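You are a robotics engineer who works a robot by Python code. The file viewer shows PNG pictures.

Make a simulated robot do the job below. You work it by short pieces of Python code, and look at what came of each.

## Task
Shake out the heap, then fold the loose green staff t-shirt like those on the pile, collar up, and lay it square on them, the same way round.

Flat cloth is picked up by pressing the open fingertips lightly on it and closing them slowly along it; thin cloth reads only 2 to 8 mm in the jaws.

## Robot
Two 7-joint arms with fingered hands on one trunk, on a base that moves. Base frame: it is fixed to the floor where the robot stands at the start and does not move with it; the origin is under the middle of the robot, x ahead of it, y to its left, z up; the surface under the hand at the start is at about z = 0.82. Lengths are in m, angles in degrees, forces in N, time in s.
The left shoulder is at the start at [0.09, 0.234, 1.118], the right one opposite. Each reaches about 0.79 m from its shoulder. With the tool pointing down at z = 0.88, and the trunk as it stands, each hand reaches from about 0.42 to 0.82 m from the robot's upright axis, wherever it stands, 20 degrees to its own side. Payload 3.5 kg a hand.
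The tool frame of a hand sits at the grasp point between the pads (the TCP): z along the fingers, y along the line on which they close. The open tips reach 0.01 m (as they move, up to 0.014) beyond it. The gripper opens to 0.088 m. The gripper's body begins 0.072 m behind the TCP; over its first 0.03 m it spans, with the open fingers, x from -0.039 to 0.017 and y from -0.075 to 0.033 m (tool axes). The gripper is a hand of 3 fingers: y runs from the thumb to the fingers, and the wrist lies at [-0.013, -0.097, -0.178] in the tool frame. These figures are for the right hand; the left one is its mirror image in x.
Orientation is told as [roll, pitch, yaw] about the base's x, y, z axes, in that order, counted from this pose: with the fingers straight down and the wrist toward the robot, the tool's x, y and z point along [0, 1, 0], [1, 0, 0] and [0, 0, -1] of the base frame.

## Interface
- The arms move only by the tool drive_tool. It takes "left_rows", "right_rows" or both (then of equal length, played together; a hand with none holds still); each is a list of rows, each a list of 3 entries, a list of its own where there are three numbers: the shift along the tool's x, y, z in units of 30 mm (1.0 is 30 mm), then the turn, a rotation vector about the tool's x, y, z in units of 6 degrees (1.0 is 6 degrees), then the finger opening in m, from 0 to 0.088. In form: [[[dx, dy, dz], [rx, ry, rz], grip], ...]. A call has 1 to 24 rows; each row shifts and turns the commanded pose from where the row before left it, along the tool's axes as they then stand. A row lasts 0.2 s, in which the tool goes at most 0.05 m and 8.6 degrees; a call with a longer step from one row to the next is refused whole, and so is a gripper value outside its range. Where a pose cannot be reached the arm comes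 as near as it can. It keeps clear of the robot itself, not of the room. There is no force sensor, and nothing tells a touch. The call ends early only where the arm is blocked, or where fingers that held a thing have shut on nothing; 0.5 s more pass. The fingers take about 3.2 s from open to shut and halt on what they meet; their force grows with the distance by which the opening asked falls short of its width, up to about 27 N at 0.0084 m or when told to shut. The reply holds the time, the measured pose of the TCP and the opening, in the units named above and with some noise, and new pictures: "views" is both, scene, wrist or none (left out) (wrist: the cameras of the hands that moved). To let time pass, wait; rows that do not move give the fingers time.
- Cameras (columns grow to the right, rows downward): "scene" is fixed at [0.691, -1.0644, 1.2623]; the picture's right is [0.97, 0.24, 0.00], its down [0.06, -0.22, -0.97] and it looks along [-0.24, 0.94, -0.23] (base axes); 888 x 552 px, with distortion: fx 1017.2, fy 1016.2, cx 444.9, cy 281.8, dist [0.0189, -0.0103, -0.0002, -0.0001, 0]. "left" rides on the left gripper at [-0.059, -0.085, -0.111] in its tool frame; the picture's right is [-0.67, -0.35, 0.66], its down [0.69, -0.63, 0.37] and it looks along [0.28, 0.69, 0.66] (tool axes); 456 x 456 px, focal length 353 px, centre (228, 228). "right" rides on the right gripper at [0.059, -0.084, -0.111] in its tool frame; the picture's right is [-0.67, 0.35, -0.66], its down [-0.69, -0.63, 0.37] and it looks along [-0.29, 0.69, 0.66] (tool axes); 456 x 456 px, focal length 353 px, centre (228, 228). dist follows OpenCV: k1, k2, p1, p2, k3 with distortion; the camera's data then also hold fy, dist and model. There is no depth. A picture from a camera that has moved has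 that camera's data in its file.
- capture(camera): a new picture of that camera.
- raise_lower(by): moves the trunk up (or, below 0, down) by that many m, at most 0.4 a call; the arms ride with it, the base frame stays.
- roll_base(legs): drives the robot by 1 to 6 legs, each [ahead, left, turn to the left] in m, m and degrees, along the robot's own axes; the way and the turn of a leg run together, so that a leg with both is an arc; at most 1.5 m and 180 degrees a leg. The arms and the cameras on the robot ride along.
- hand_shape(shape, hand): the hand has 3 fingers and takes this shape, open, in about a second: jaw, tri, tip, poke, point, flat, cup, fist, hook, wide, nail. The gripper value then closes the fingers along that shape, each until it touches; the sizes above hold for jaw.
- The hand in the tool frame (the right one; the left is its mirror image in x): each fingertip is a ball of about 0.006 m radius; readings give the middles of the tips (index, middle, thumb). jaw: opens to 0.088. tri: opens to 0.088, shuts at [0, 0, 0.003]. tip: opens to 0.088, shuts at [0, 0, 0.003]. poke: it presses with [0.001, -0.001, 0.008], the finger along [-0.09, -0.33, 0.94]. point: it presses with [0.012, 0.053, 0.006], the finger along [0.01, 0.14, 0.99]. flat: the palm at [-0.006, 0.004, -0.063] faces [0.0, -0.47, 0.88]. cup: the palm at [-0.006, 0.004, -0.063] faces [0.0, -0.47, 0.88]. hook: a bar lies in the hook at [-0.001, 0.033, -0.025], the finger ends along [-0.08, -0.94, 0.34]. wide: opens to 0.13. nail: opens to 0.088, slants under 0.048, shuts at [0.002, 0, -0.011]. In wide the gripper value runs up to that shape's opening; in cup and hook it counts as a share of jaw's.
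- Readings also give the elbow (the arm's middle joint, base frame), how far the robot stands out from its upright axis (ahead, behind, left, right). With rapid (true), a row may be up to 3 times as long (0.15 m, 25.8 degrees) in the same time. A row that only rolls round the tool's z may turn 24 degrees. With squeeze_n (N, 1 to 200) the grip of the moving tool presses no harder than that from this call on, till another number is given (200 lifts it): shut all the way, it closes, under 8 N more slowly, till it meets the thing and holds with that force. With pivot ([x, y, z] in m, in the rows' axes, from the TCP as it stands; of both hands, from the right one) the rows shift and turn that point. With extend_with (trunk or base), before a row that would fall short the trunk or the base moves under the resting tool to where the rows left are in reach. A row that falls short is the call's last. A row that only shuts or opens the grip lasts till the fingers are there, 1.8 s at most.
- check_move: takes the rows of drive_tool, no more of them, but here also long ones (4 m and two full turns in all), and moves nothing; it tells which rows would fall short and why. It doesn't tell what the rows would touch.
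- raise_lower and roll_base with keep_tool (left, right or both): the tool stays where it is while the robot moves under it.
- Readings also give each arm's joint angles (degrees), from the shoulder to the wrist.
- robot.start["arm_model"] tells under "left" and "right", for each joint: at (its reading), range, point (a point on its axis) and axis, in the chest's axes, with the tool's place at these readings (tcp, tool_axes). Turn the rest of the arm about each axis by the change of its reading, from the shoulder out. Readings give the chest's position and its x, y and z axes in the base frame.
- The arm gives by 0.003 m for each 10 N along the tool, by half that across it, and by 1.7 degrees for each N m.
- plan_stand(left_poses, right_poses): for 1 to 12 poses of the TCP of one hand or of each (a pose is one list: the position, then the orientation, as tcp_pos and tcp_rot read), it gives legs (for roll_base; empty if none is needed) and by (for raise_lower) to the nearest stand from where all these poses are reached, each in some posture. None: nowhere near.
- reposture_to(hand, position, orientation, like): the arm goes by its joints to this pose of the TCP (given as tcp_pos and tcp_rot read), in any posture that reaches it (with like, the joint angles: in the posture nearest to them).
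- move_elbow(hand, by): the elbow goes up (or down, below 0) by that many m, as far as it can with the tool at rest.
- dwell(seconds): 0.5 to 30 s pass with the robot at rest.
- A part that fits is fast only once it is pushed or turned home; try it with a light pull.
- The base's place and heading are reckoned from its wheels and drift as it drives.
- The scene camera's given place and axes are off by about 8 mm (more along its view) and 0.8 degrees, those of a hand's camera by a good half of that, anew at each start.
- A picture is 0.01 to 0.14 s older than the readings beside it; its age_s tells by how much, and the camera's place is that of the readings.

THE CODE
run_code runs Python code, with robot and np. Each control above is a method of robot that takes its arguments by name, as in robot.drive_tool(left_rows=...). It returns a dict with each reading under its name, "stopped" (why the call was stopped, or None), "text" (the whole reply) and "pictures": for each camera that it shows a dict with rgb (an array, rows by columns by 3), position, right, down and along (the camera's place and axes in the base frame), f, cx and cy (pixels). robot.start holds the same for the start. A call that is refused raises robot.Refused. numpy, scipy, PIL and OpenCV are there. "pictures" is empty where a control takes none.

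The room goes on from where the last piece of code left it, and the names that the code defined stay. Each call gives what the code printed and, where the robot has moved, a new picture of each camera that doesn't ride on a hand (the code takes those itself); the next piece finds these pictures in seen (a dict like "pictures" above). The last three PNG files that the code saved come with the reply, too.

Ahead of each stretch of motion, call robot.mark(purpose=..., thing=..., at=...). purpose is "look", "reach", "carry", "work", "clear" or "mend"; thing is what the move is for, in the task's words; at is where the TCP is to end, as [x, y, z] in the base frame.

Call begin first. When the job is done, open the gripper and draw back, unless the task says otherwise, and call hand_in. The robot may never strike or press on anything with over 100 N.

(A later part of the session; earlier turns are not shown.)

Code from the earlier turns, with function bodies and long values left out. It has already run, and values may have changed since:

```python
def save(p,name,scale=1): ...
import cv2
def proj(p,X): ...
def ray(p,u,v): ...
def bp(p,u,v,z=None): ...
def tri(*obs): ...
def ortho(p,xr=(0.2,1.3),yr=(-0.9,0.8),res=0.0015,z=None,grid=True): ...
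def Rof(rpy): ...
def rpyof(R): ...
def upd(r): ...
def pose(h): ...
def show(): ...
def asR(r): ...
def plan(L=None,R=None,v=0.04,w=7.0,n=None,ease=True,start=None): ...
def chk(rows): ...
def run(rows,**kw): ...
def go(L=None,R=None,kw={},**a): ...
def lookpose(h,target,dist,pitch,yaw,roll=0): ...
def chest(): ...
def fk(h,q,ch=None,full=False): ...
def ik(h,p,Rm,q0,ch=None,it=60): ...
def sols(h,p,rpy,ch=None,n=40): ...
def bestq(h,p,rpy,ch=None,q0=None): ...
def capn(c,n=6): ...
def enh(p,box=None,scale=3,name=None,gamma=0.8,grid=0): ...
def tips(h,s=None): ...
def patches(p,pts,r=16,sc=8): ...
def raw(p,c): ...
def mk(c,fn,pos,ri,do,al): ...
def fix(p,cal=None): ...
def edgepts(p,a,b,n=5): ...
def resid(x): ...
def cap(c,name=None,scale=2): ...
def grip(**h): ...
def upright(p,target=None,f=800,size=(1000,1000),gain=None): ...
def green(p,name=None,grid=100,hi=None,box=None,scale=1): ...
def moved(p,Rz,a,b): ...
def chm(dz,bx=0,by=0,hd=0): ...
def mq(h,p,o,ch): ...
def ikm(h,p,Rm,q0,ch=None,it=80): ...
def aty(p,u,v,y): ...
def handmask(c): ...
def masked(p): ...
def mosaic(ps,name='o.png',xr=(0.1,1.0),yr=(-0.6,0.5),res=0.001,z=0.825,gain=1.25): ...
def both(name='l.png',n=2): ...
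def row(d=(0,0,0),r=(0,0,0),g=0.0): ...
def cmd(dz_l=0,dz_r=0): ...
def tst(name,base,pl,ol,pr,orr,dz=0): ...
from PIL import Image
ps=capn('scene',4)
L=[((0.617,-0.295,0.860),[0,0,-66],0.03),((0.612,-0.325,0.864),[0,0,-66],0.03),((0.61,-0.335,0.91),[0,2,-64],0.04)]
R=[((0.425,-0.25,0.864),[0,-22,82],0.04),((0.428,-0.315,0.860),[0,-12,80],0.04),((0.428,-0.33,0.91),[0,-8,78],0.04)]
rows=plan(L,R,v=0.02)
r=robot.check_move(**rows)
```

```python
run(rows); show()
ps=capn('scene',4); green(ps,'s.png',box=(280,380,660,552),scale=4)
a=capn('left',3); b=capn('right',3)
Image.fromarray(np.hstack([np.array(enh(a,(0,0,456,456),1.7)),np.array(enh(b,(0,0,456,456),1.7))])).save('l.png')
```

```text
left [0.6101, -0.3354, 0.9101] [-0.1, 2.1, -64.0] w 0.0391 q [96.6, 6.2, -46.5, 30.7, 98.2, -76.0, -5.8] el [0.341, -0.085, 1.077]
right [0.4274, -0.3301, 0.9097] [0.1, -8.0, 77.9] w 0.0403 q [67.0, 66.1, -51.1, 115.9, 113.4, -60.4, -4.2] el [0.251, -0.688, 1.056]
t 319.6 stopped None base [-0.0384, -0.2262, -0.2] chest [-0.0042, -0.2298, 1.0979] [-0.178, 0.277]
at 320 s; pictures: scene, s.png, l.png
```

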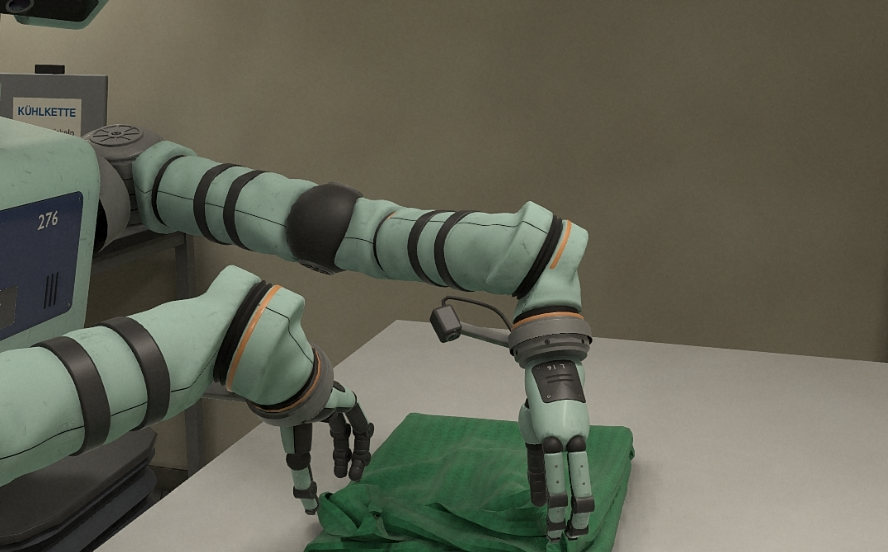

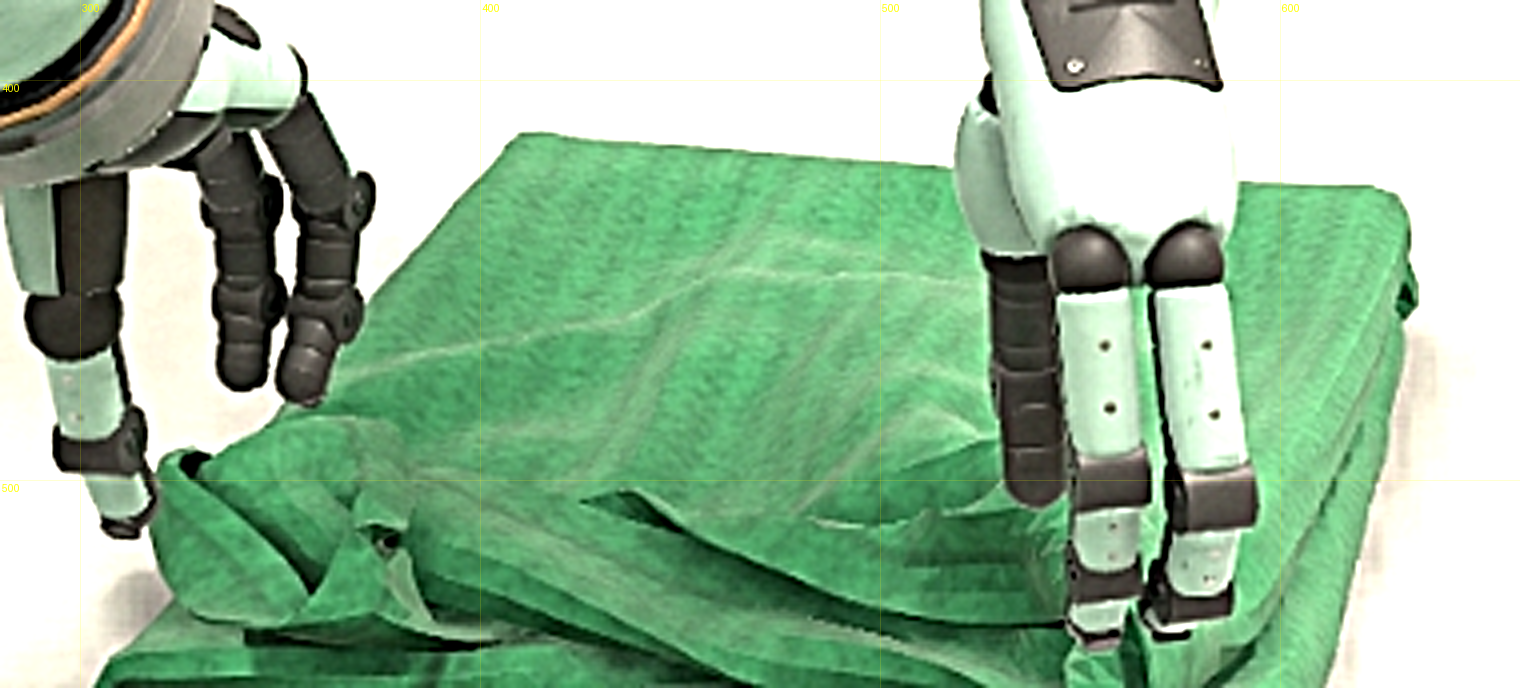

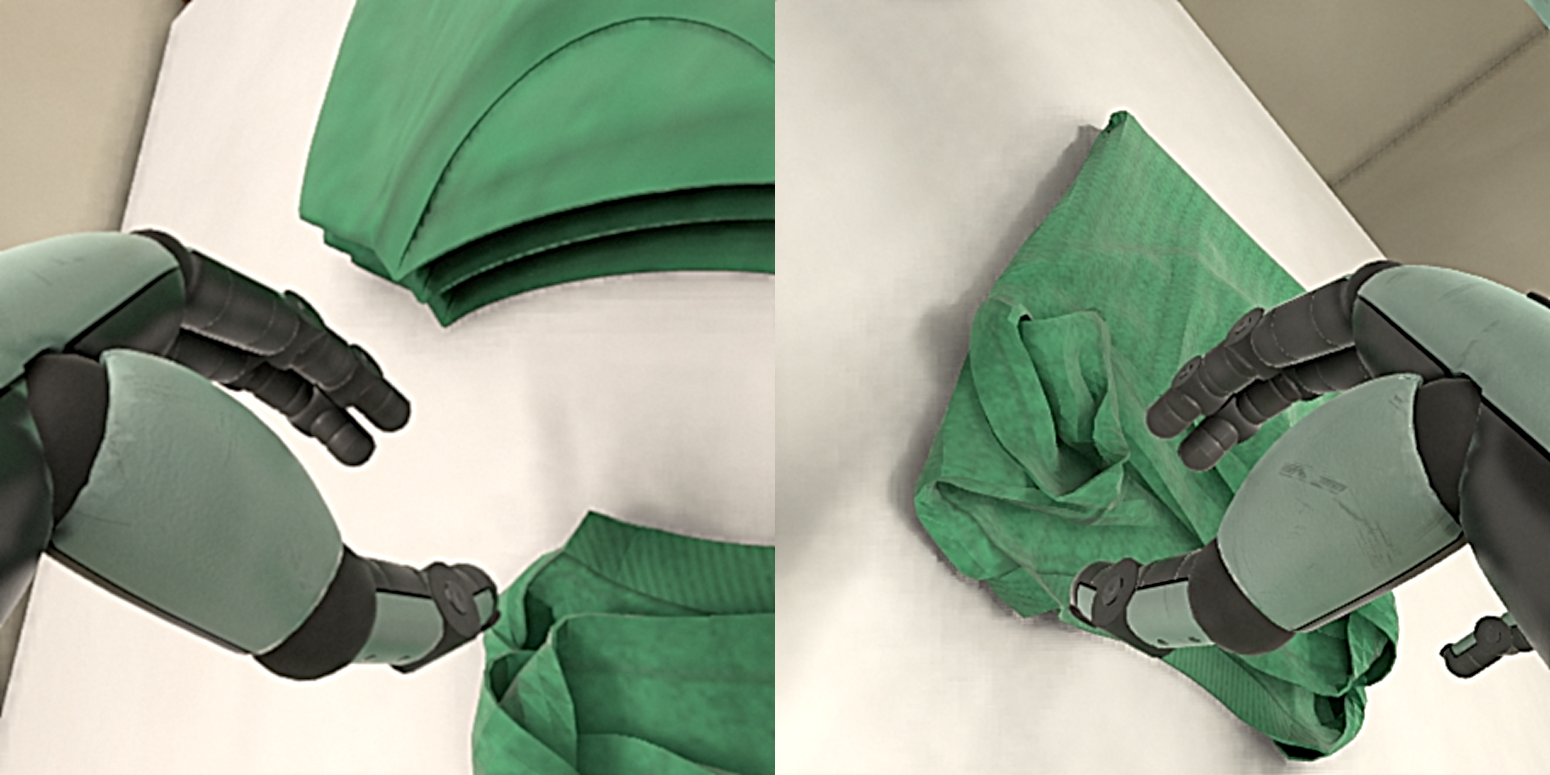

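```python
pr=lookpose('right',(0.49,-0.21,0.84),0.36,20,60); pl=lookpose('left',(0.54,-0.23,0.84),0.36,15,-55)
print(pr,pl)
b=capn('right',6); green(b,'r.png',box=(60,50,400,456),scale=3,grid=50)
rows=plan([(pl[0],pl[1],0.055)],[(pr[0],pr[1],0.055)],v=0.04)
print(robot.check_move(**rows)['text'][:400])
```

```text
(array([ 0.507, -0.347,  1.033]), [0, 20, 60]) (array([ 0.536, -0.08 ,  1.022]), [0, 15, -55])
every row is in reach
left fingertips at the last pose, as now bent (base frame): [[0.545, -0.102, 1.011], [0.556, -0.094, 1.012], [0.52, -0.059, 1.026]]
right fingertips at the last pose, as now bent (base frame): [[0.514, -0.323, 1.021], [0.526, -0.33, 1.021], [0.494, -0.368, 1.039]]
at 320 s; pictures: scene, r.png
```

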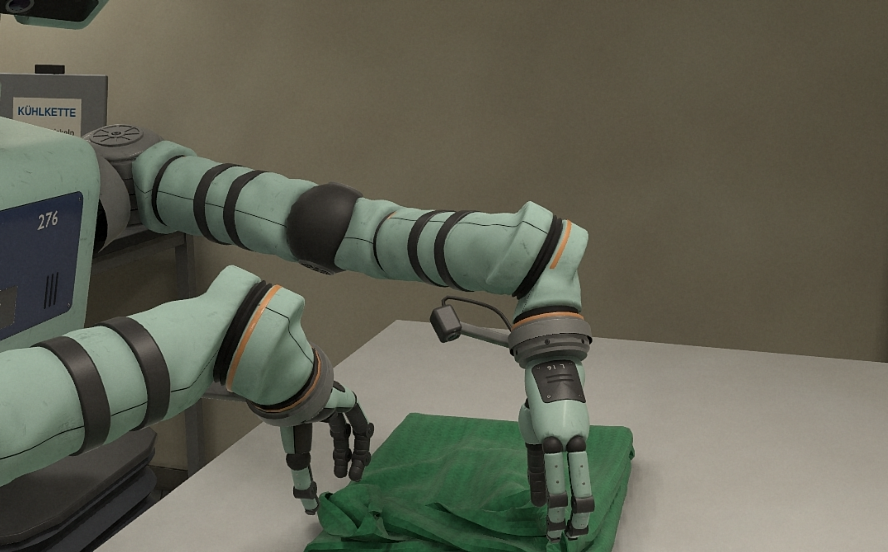

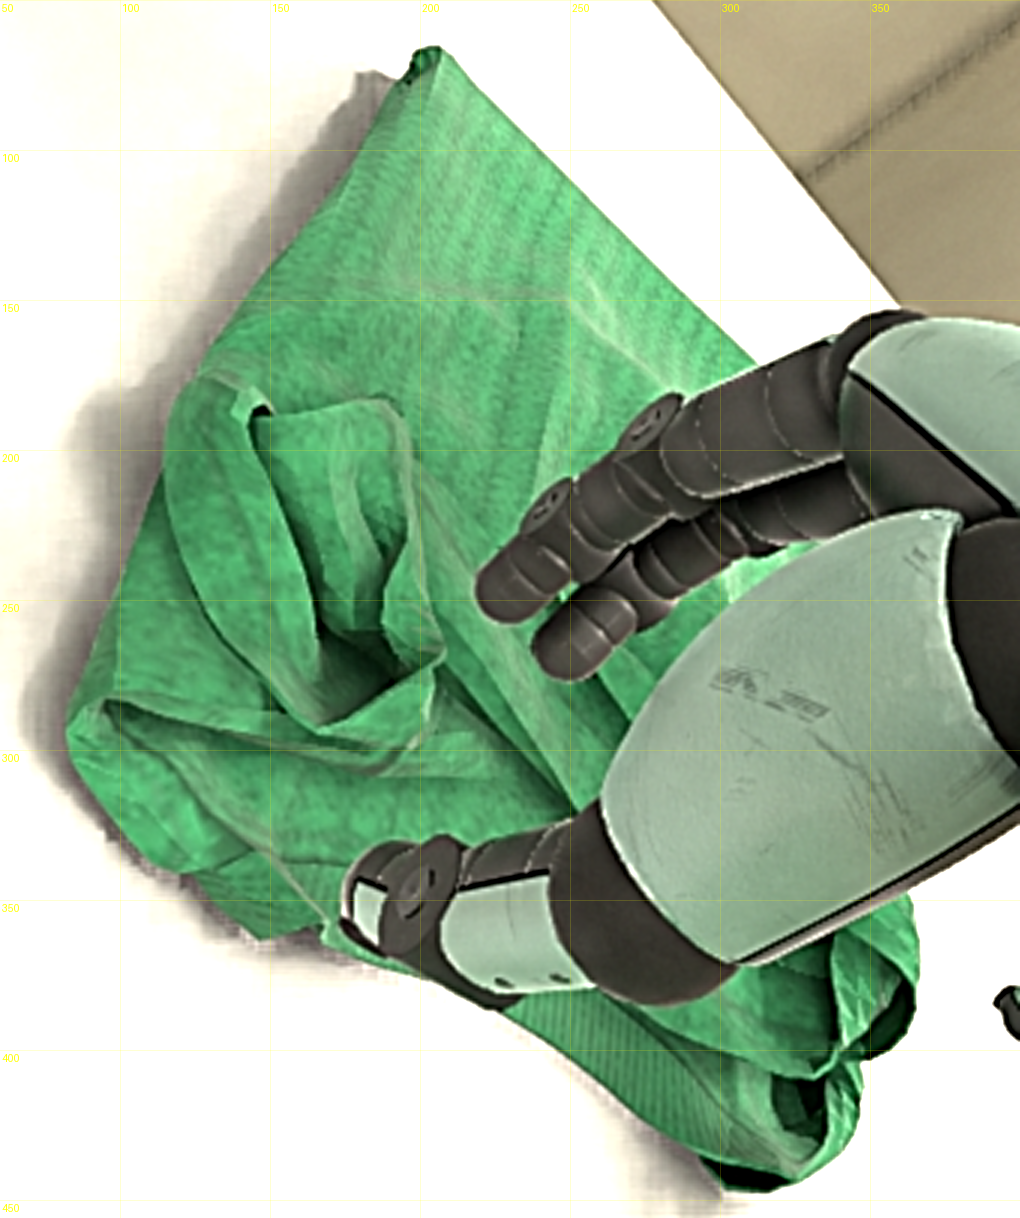

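```python
r0=b; s0=capn('scene',4)
robot.mark(purpose='look',thing='green t-shirt: hem end of the packet',at=list(pr[0]))
go([((0.58,-0.25,0.98),[0,8,-60],0.05),((0.55,-0.12,1.02),[0,15,-55],0.055)],[((0.45,-0.34,0.97),[0,6,70],0.05),((0.48,-0.35,1.02),[0,18,62],0.055)],v=0.04)
show()
a=capn('left',6); b=capn('right',6); l1,r1=a,b; s1=capn('scene',6)
green(a,'l.png',scale=2.4,grid=50); green(b,'r.png',scale=2.4,grid=50); green(s1,'s.png',box=(280,380,660,552),scale=4,grid=50)
```

```text
left [0.5492, -0.1195, 1.0198] [0.1, 14.9, -54.9] w 0.0542 q [94.0, 46.7, -51.4, 78.2, 122.1, -106.1, 29.8] el [0.334, 0.1181, 1.125]
right [0.48, -0.349, 1.0206] [-0.1, 18.0, 62.2] w 0.054 q [101.6, 59.4, -66.4, 96.1, 131.3, -96.0, 27.3] el [0.305, -0.619, 1.1709]
t 322.4 stopped None base [-0.0384, -0.2262, -0.2] chest [-0.0038, -0.2286, 1.0978] [-0.178, 0.277]
at 322 s; pictures: scene, l.png, r.png, s.png
```

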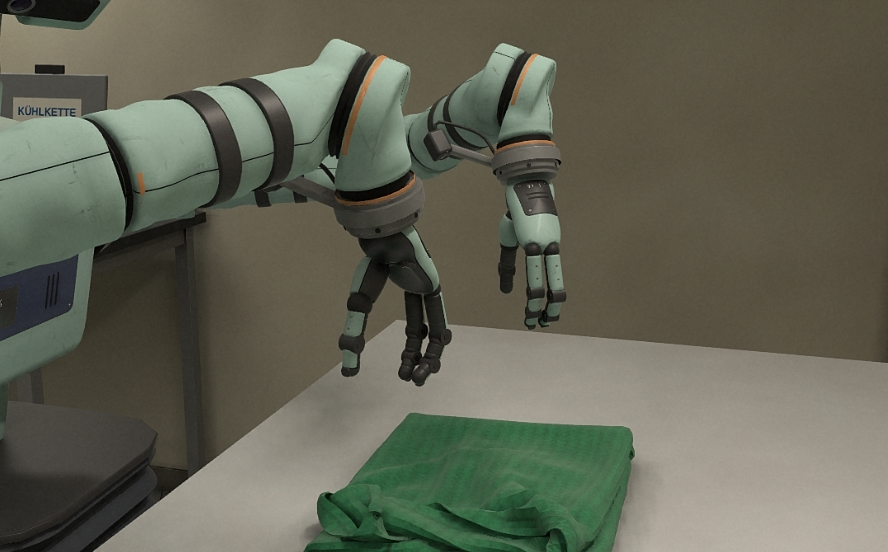

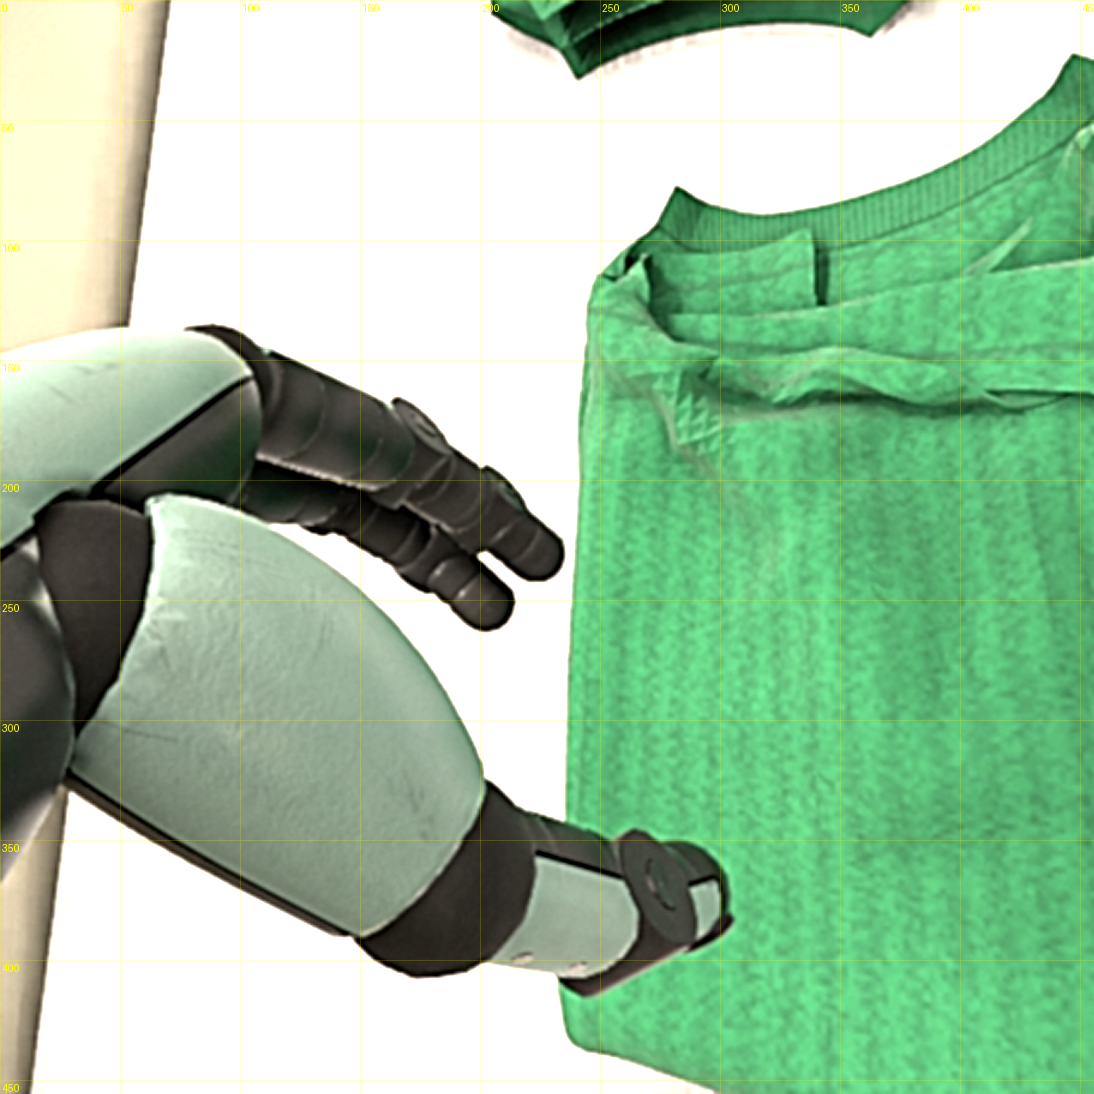

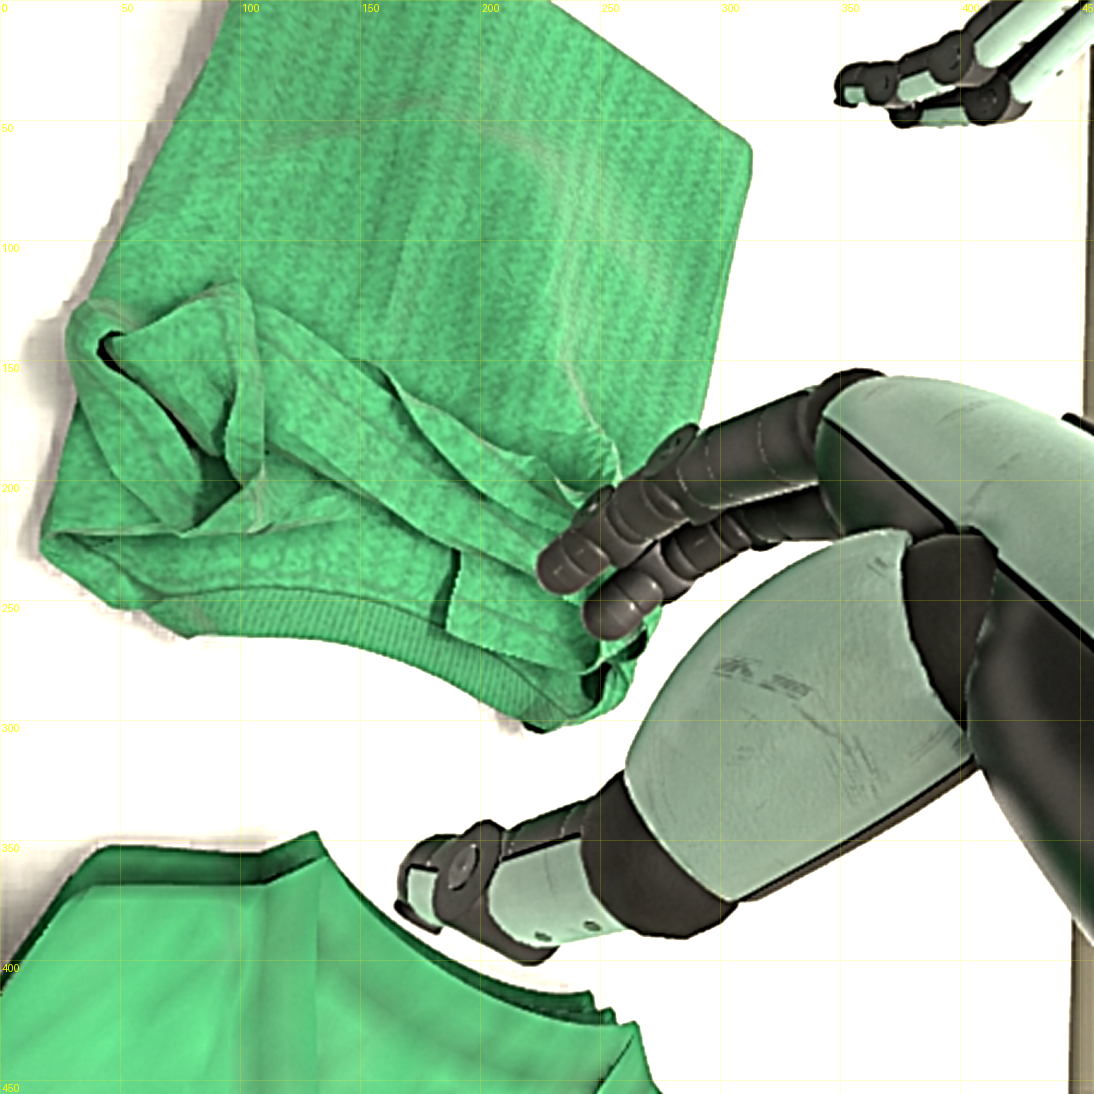

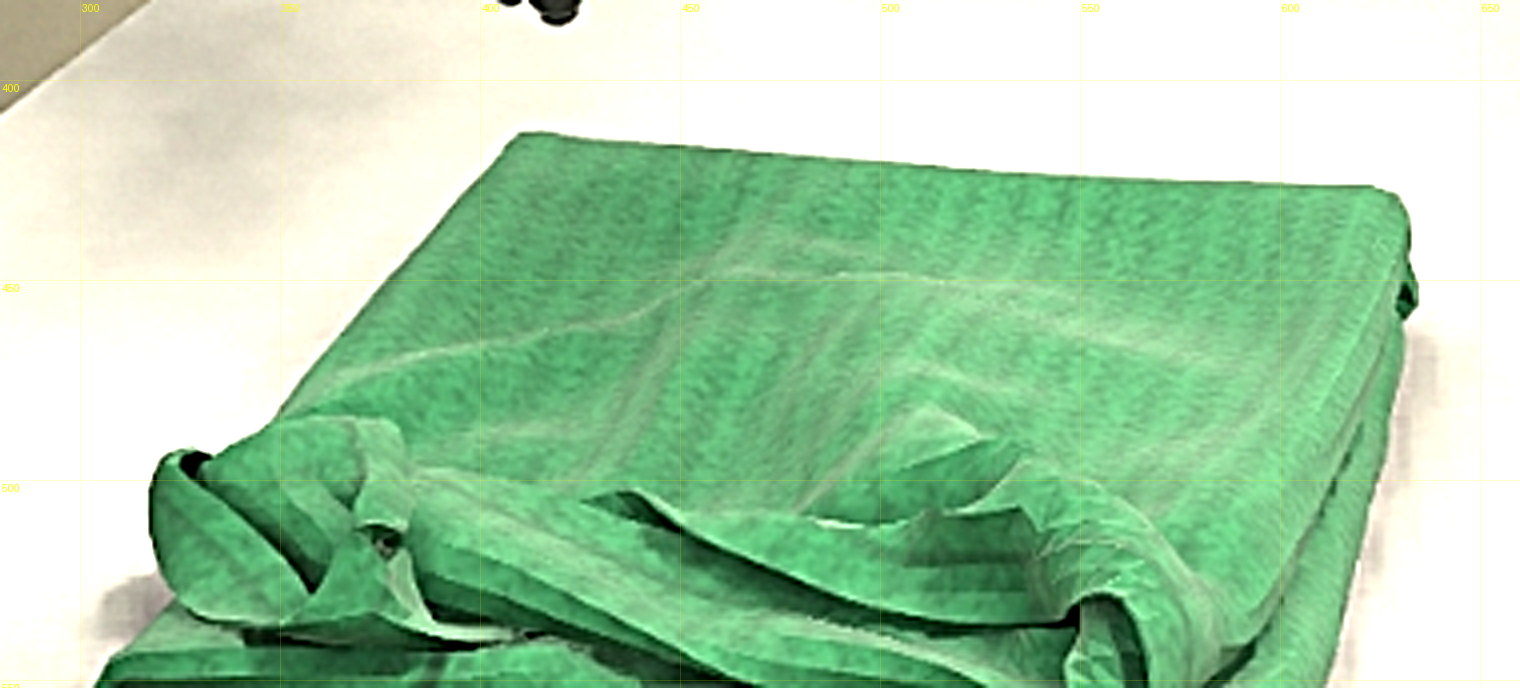

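```python
mosaic([r1,l1],'o.png',xr=(0.33,0.72),yr=(-0.42,0.08),res=0.0004,z=0.84)
print('near corner tip',tri((r1,43,140),(s1,326,495)),tri((r0,142,185),(s1,326,495)),tri((r0,142,185),(r1,43,140)))
print('ridge',tri((r1,99,118),(s1,374,486)),tri((r0,190,184),(r1,99,118)))
print('flap corner',tri((r1,103,203),(s1,377,515)),tri((r0,206,269),(r1,103,203)))
print('bottom pt',tri((r1,80,222),(r0,165,293)))
print('shoulder corner',tri((r1,17,227),(r0,82,298)))
print('near neck',tri((r1,77,265),(r0,146,362)))
print('far neck',tri((r1,222,304),(l1,282,79)))
print('far hem flap',tri((r1,186,262),(l1,337,96)))
green(r1,'r.png',box=(0,90,290,320),scale=5,grid=20)
```

```text
near corner tip (array([ 0.396, -0.247,  0.858]), [0.0003695800486620056, 0.0003695800486619751]) (array([ 0.394, -0.245,  0.857]), [0.00013878054448496988, 0.00013878054448487117]) (array([ 0.395, -0.247,  0.858]), [0.0011427370926970323, 0.0011427370926970738])
ridge (array([ 0.429, -0.209,  0.854]), [0.0003089021252770613, 0.00030890212527697483]) (array([ 0.429, -0.208,  0.854]), [0.000998969589444512, 0.0009989695894445467])
flap corner (array([ 0.452, -0.281,  0.861]), [0.0021209081110968495, 0.00212090811109683]) (array([ 0.449, -0.283,  0.867]), [0.0007774396964307351, 0.0007774396964305778])
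bottom pt (array([ 0.438, -0.298,  0.845]), [0.0012838759596019258, 0.0012838759596020374])
shoulder corner (array([ 0.399, -0.313,  0.826]), [0.0011755605467323829, 0.001175560546732505])
near neck (array([ 0.449, -0.331,  0.826]), [0.0004674458627476959, 0.000467445862747694])
far neck (array([ 0.592, -0.34 ,  0.841]), [0.00345669470796316, 0.003456694707963047])
far hem flap (array([ 0.545, -0.306,  0.833]), [0.0008506617143070775, 0.0008506617143072184])
at 322 s; pictures: o.png, r.png
```

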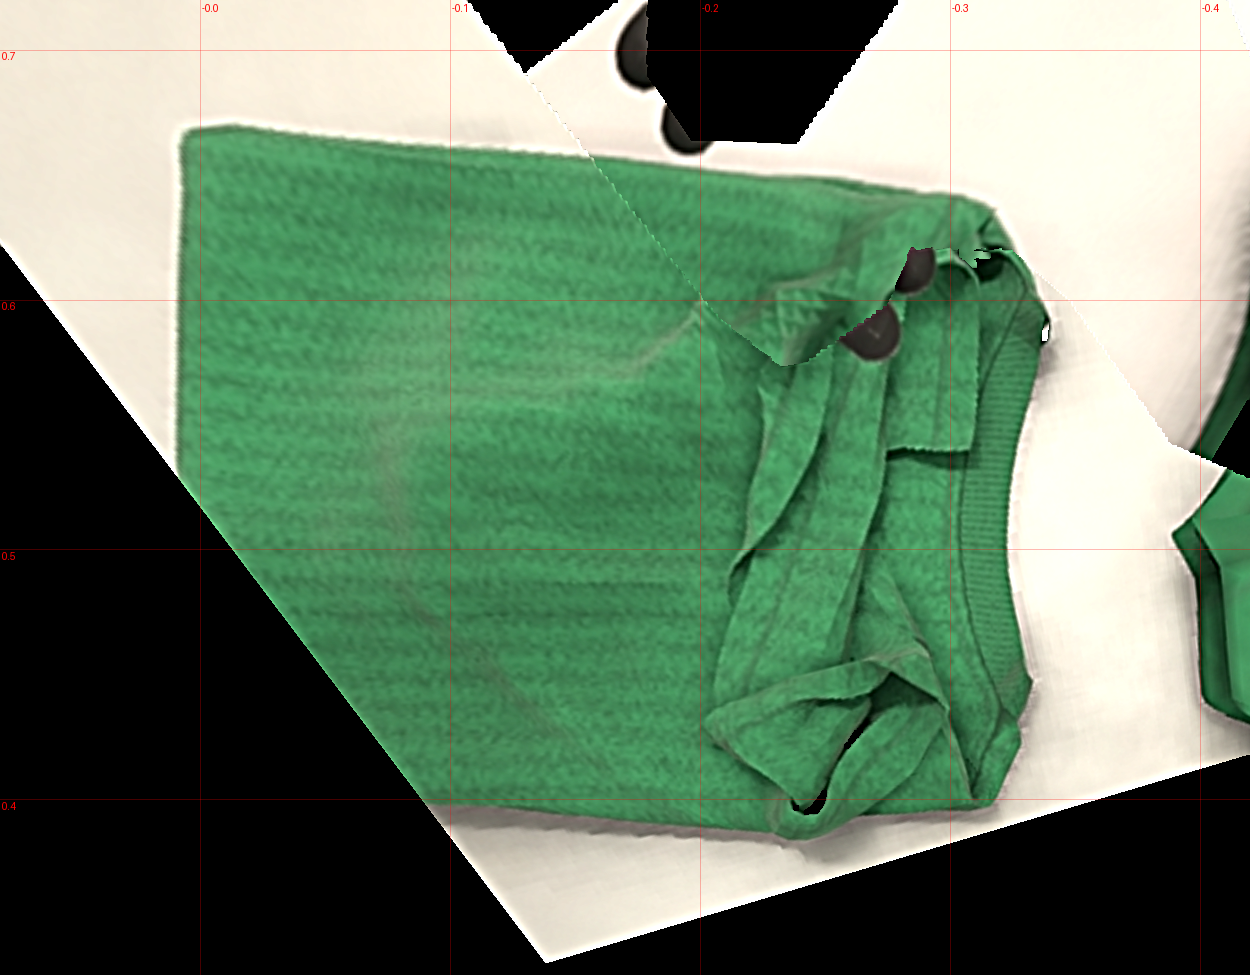

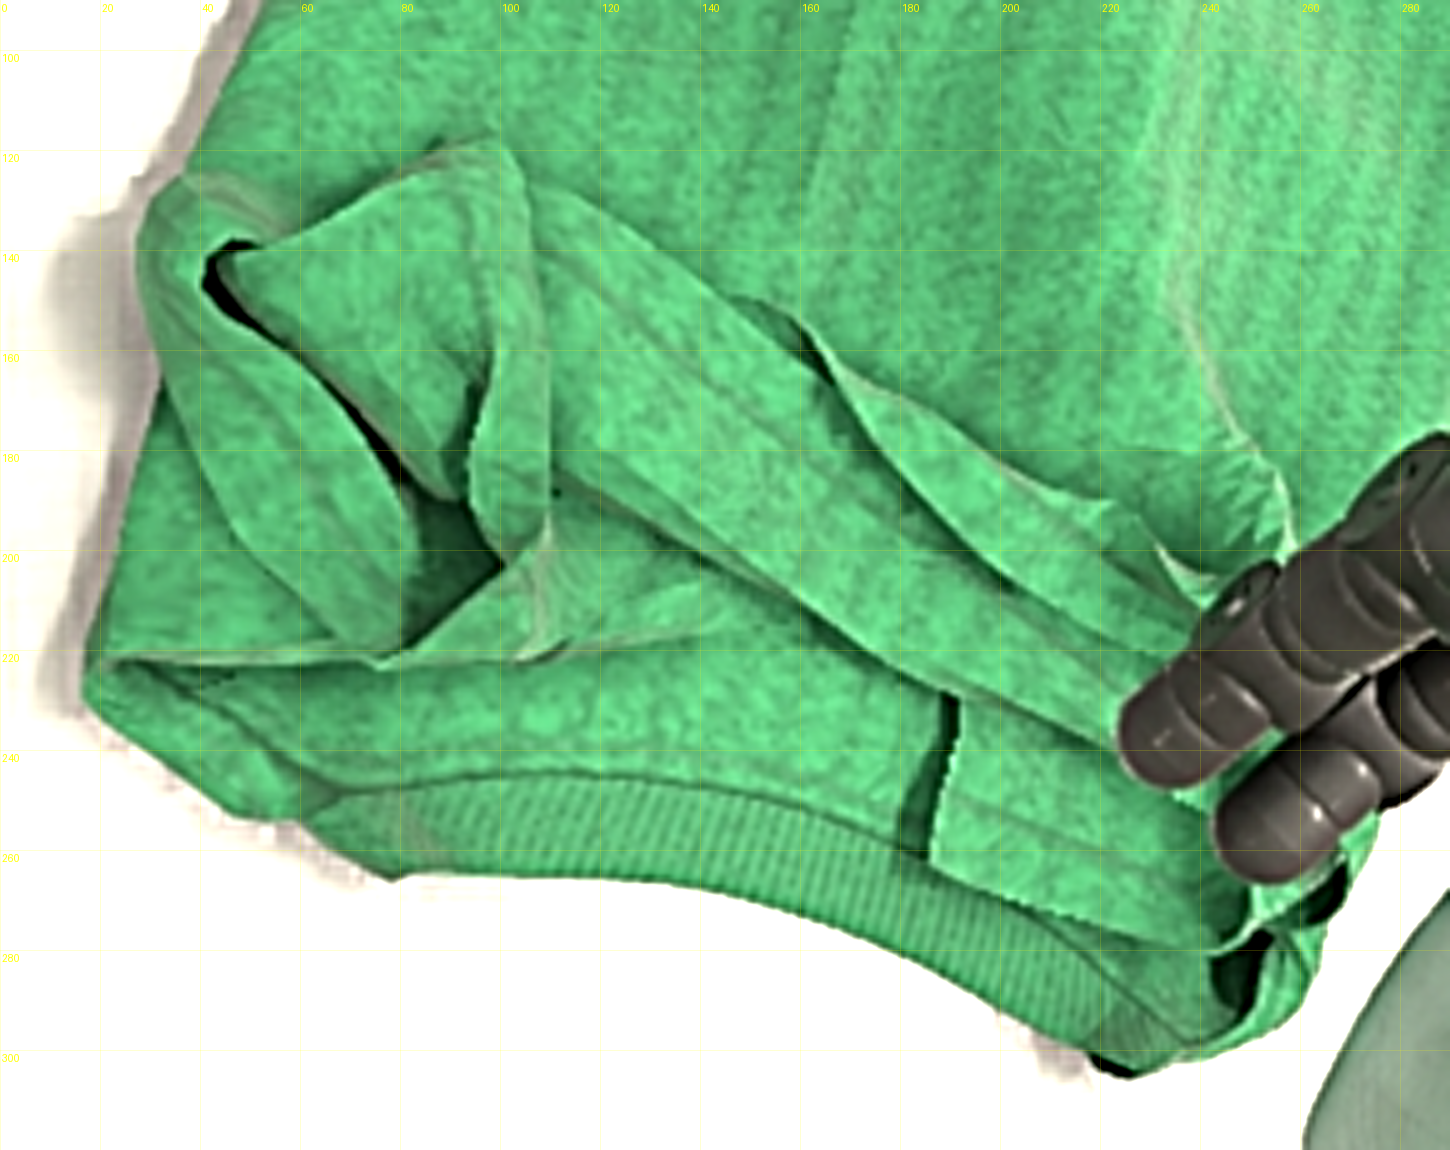

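```python
def hp(p):
    g=np.asarray(masked(p)['rgb'],float)[...,1]; return g
def warp(p,g,X,Y,z):
    Pw=np.stack([X,Y,np.full_like(X,z)],-1).reshape(-1,3)
    d=Pw-np.array(p['position']); zc=d@np.array(p['along']); u=p['f']*(d@np.array(p['right']))/zc+p['cx']; v=p['f']*(d@np.array(p['down']))/zc+p['cy']
    return cv2.remap(g.astype(np.float32),u.reshape(X.shape).astype(np.float32),v.reshape(X.shape).astype(np.float32),cv2.INTER_LINEAR,borderValue=0)
def sweep(pa,pb,xr,yr,zs,res=0.001,s=7):
    xs=np.arange(xr[1],xr[0],-res); ys=np.arange(yr[1],yr[0],-res); X,Y=np.meshgrid(xs,ys,indexing='ij')
    ga,gb=hp(pa),hp(pb); sc=[]
    for z in zs:
        A=warp(pa,ga,X,Y,z);B=warp(pb,gb,X,Y,z); ok=(A>8)&(B>8)
        A=np.log(A+1);B=np.log(B+1)
        A=cv2.GaussianBlur(A,(0,0),0.8)-cv2.GaussianBlur(A,(0,0),3);B=cv2.GaussianBlur(B,(0,0),0.8)-cv2.GaussianBlur(B,(0,0),3)
        bl=lambda x:cv2.GaussianBlur(x,(0,0),s)
        sc.append(np.where(ok,bl(A*B)/np.sqrt(bl(A*A)*bl(B*B)+1e-12),-1))
    sc=np.array(sc); return xs,ys,np.array(zs)[sc.argmax(0)],sc.max(0)
zs=np.arange(0.818,0.875,0.001)
for pa,pb in((r0,r1),(r1,l1)):
    xs,ys,H,C=sweep(pa,pb,(0.38,0.68),(-0.35,0.02),zs)
    print('   y  ',' '.join('%5.2f'%y for y in ys[10::20]))
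    for i in range(10,len(xs),20):
        print('%.2f '%xs[i],' '.join(('%5d'%round((H[i,j]-0.8)*1000) if C[i,j]>0.45 else '    .') for j in range(10,len(ys),20)))
```

```text
y    0.01 -0.01 -0.03 -0.05 -0.07 -0.09 -0.11 -0.13 -0.15 -0.17 -0.19 -0.21 -0.23 -0.25 -0.27 -0.29 -0.31 -0.33
0.67      .     .     .     .     .     .     .     .     .     .     .     .     .     .     .     .     .     .
0.65      .     .     .     .     .     .     .     .     .     .     .     .     .     .     .     .     .     .
0.63      .     .     .     .     .     .     .     .     .     .     .     .     .     .     .     .     .     .
0.61      .     .     .     .     .     .     .     .     .     .     .     .     .     .     .     .     .     .
0.59      .     .     .     .     .     .     .     .     .     .     .     .     .     .     .     .     .    39
0.57      .     .     .     .     .     .     .     .     .     .     .     .     .     .     .     .     .     .
0.55      .     .     .     .     .     .     .     .     .     .     .     .     .     .     .     .     .     .
0.53      .     .    44     .     .     .     .     .     .     .     .     .     .     .     .     .     .     .
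0.51      .     .     .     .     .     .     .     .     .     .     .     .     .     .     .     .     .     .
0.49      .     .     .     .    47     .     .     .     .     .     .     .     .     .     .     .     .     .
0.47      .     .     .     .    40    41    43     .     .     .     .     .     .     .     .     .     .     .
0.45      .     .     .     .     .    38    62    43    38    38    39     .     .    56    54    52     .     .
0.43      .     .     .     .     .     .     .    43     .     .     .     .     .    55     .     .    34    19
0.41      .     .     .     .     .     .     .     .     .    47    46     .    66    59     .    41    39     .
0.39      .     .     .     .     .     .    18    25    18    21    28    18     .    60    20     .     .     .
   y    0.01 -0.01 -0.03 -0.05 -0.07 -0.09 -0.11 -0.13 -0.15 -0.17 -0.19 -0.21 -0.23 -0.25 -0.27 -0.29 -0.31 -0.33
0.67      .     .     .     .     .     .     .     .     .     .     .     .     .     .     .     .     .     .
0.65      .     .     .     .     .     .     .    39     .     .     .     .     .     .     .     .     .     .
0.63      .     .     .     .     .     .    30    31     .     .     .     .     .     .     .     .     .     .
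0.61      .     .     .     .     .     .    32    21    20     .     .     .     .     .     .     .     .     .
0.59      .     .     .     .     .     .    33    24    30    30     .     .     .     .     .     .    37     .
0.57      .     .     .     .     .    35    35    35    42     .     .     .     .     .    20     .    31    23
0.55      .     .     .    29     .    41    46    41    41    39     .     .    23    22     .    18    23    22
0.53      .     .     .    29     .     .    32    34     .    35    35     .    25    48     .    23    23    23
0.51      .     .     .     .     .     .     .    36    29    26    27     .     .     .     .    24    23    23
0.49      .     .     .     .    41    52     .     .     .     .     .     .     .     .     .     .    24    24
0.47      .     .     .     .     .     .     .     .     .     .     .     .     .     .     .     .     .     .
0.45      .     .     .     .     .     .     .     .     .     .     .     .     .     .     .     .     .     .
0.43      .     .     .     .     .     .     .     .     .     .     .     .     .     .     .     .     .     .
0.41      .     .     .     .     .     .     .     .     .     .     .     .     .     .     .     .     .     .
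0.39      .     .     .     .     .     .     .     .     .     .     .     .     .     .     .     .     .     .
at 322 s; pictures: none, as the robot has not moved
```

```python
R=[((0.445,-0.225,0.93),[0,18,68],0.04),((0.431,-0.198,0.875),[0,18,70],0.04),((0.429,-0.203,0.856),[0,18,70],0.04)]
rows=plan(None,R,v=0.035)
r=robot.check_move(**rows); print(r['text'][:500])
if 'every row' in r['text']:
    robot.mark(purpose='reach',thing='green t-shirt: turned-back hem corner',at=[0.429,-0.203,0.856])
    run(rows); show(); print(tips('right'))
    ps=capn('scene',4); green(ps,'s.png',box=(280,400,560,552),scale=5,grid=50)
    b=capn('right',4); green(b,'r.png',box=(40,120,360,456),scale=3,grid=50)
```

```text
every row is in reach
right fingertips at the last pose, as now bent (base frame): [[0.435, -0.173, 0.842], [0.448, -0.178, 0.842], [0.418, -0.234, 0.863]]
left [0.5491, -0.1189, 1.0198] [0.1, 14.8, -54.9] w 0.0542 q [94.0, 46.8, -51.4, 78.2, 122.1, -106.1, 29.8] el [0.334, 0.1181, 1.125]
right [0.4297, -0.203, 0.8554] [0.1, 18.2, 69.9] w 0.0401 q [91.3, 34.6, -74.9, 96.6, 103.6, -80.2, 34.5] el [0.35, -0.519, 1.079]
t 325.2 stopped None base [-0.0384, -0.2262, -0.2] chest [-0.0039, -0.2279, 1.0978] [-0.178, 0.277]
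[[ 0.434 -0.179  0.844]
 [ 0.446 -0.184  0.844]
 [ 0.422 -0.227  0.861]]
at 325 s; pictures: scene, s.png, r.png
```

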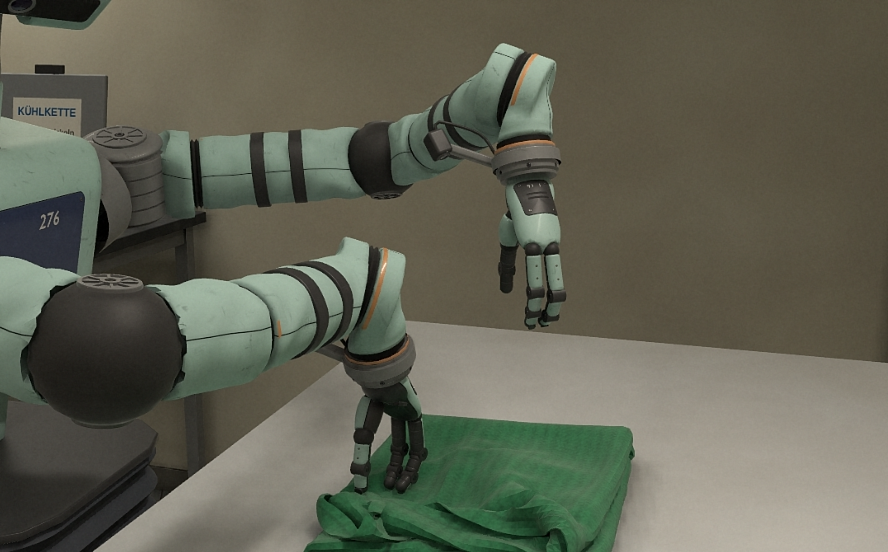

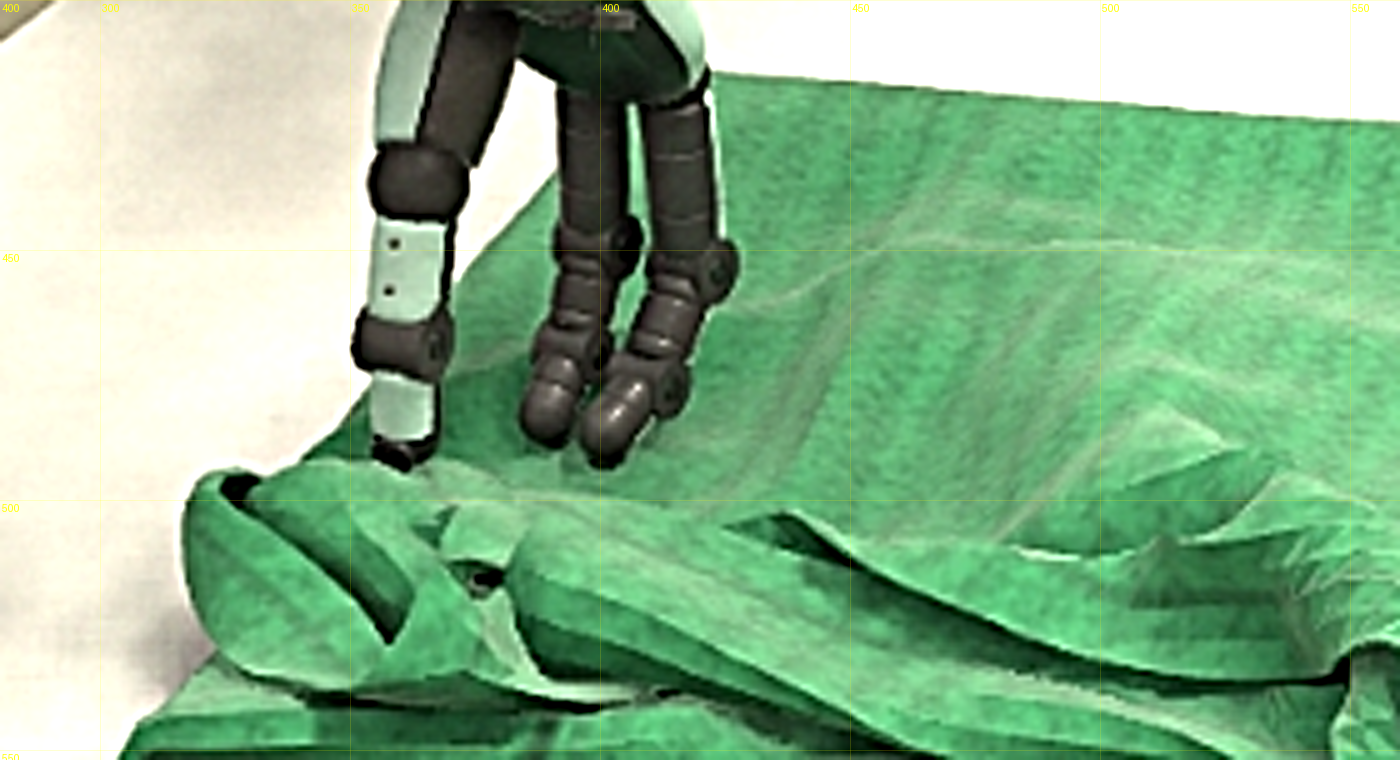

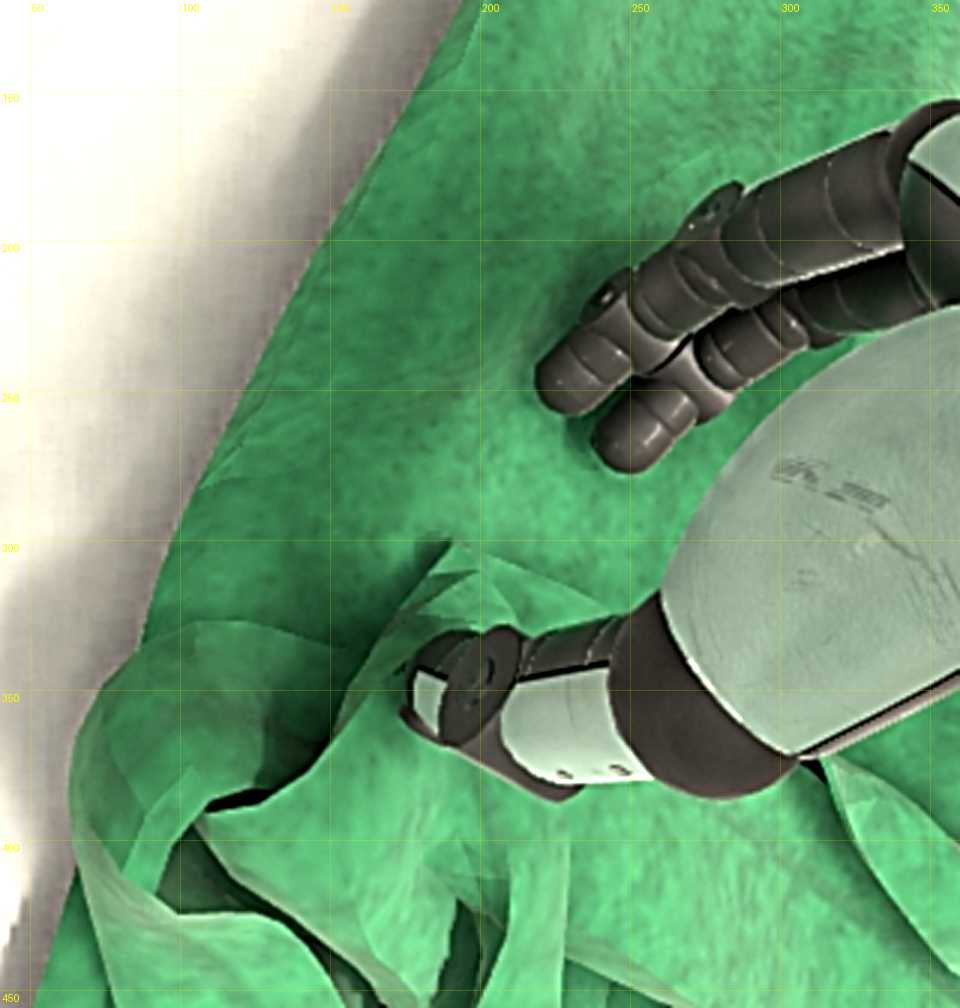

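```python
robot.mark(purpose='work',thing='green t-shirt: unfold the turned-back hem corner',at=[0.40,-0.295,0.85])
go(None,[((0.428,-0.206,0.849),[0,18,70],0.036),((0.423,-0.221,0.847),[0,18,70],0.022)],v=0.006)
grip(right=0.0); show(); print(tips('right'))
ps=capn('scene',4); green(ps,'s.png',box=(280,400,560,552),scale=5,grid=50)
b=capn('right',4); green(b,'r.png',box=(40,120,360,456),scale=3,grid=50)
```

```text
STOPPED stopped in row 5 (right hand): the held thing left the tool; the commanded pose is now the measured one
left [0.5491, -0.119, 1.0198] [0.1, 14.9, -54.9] w 0.0542 q [94.0, 46.8, -51.4, 78.2, 122.1, -106.1, 29.8] el [0.334, 0.1181, 1.125]
right [0.4229, -0.2212, 0.8475] [0.1, 18.2, 69.9] w 0.0 q [89.5, 37.7, -75.2, 100.4, 102.1, -79.4, 34.7] el [0.345, -0.537, 1.075]
t 328.7 stopped None base [-0.0384, -0.2262, -0.2] chest [-0.0039, -0.228, 1.0978] [-0.178, 0.277]
[[ 0.417 -0.221  0.846]
 [ 0.43  -0.227  0.845]
 [ 0.424 -0.22   0.846]]
at 332 s; pictures: scene, s.png, r.png
```

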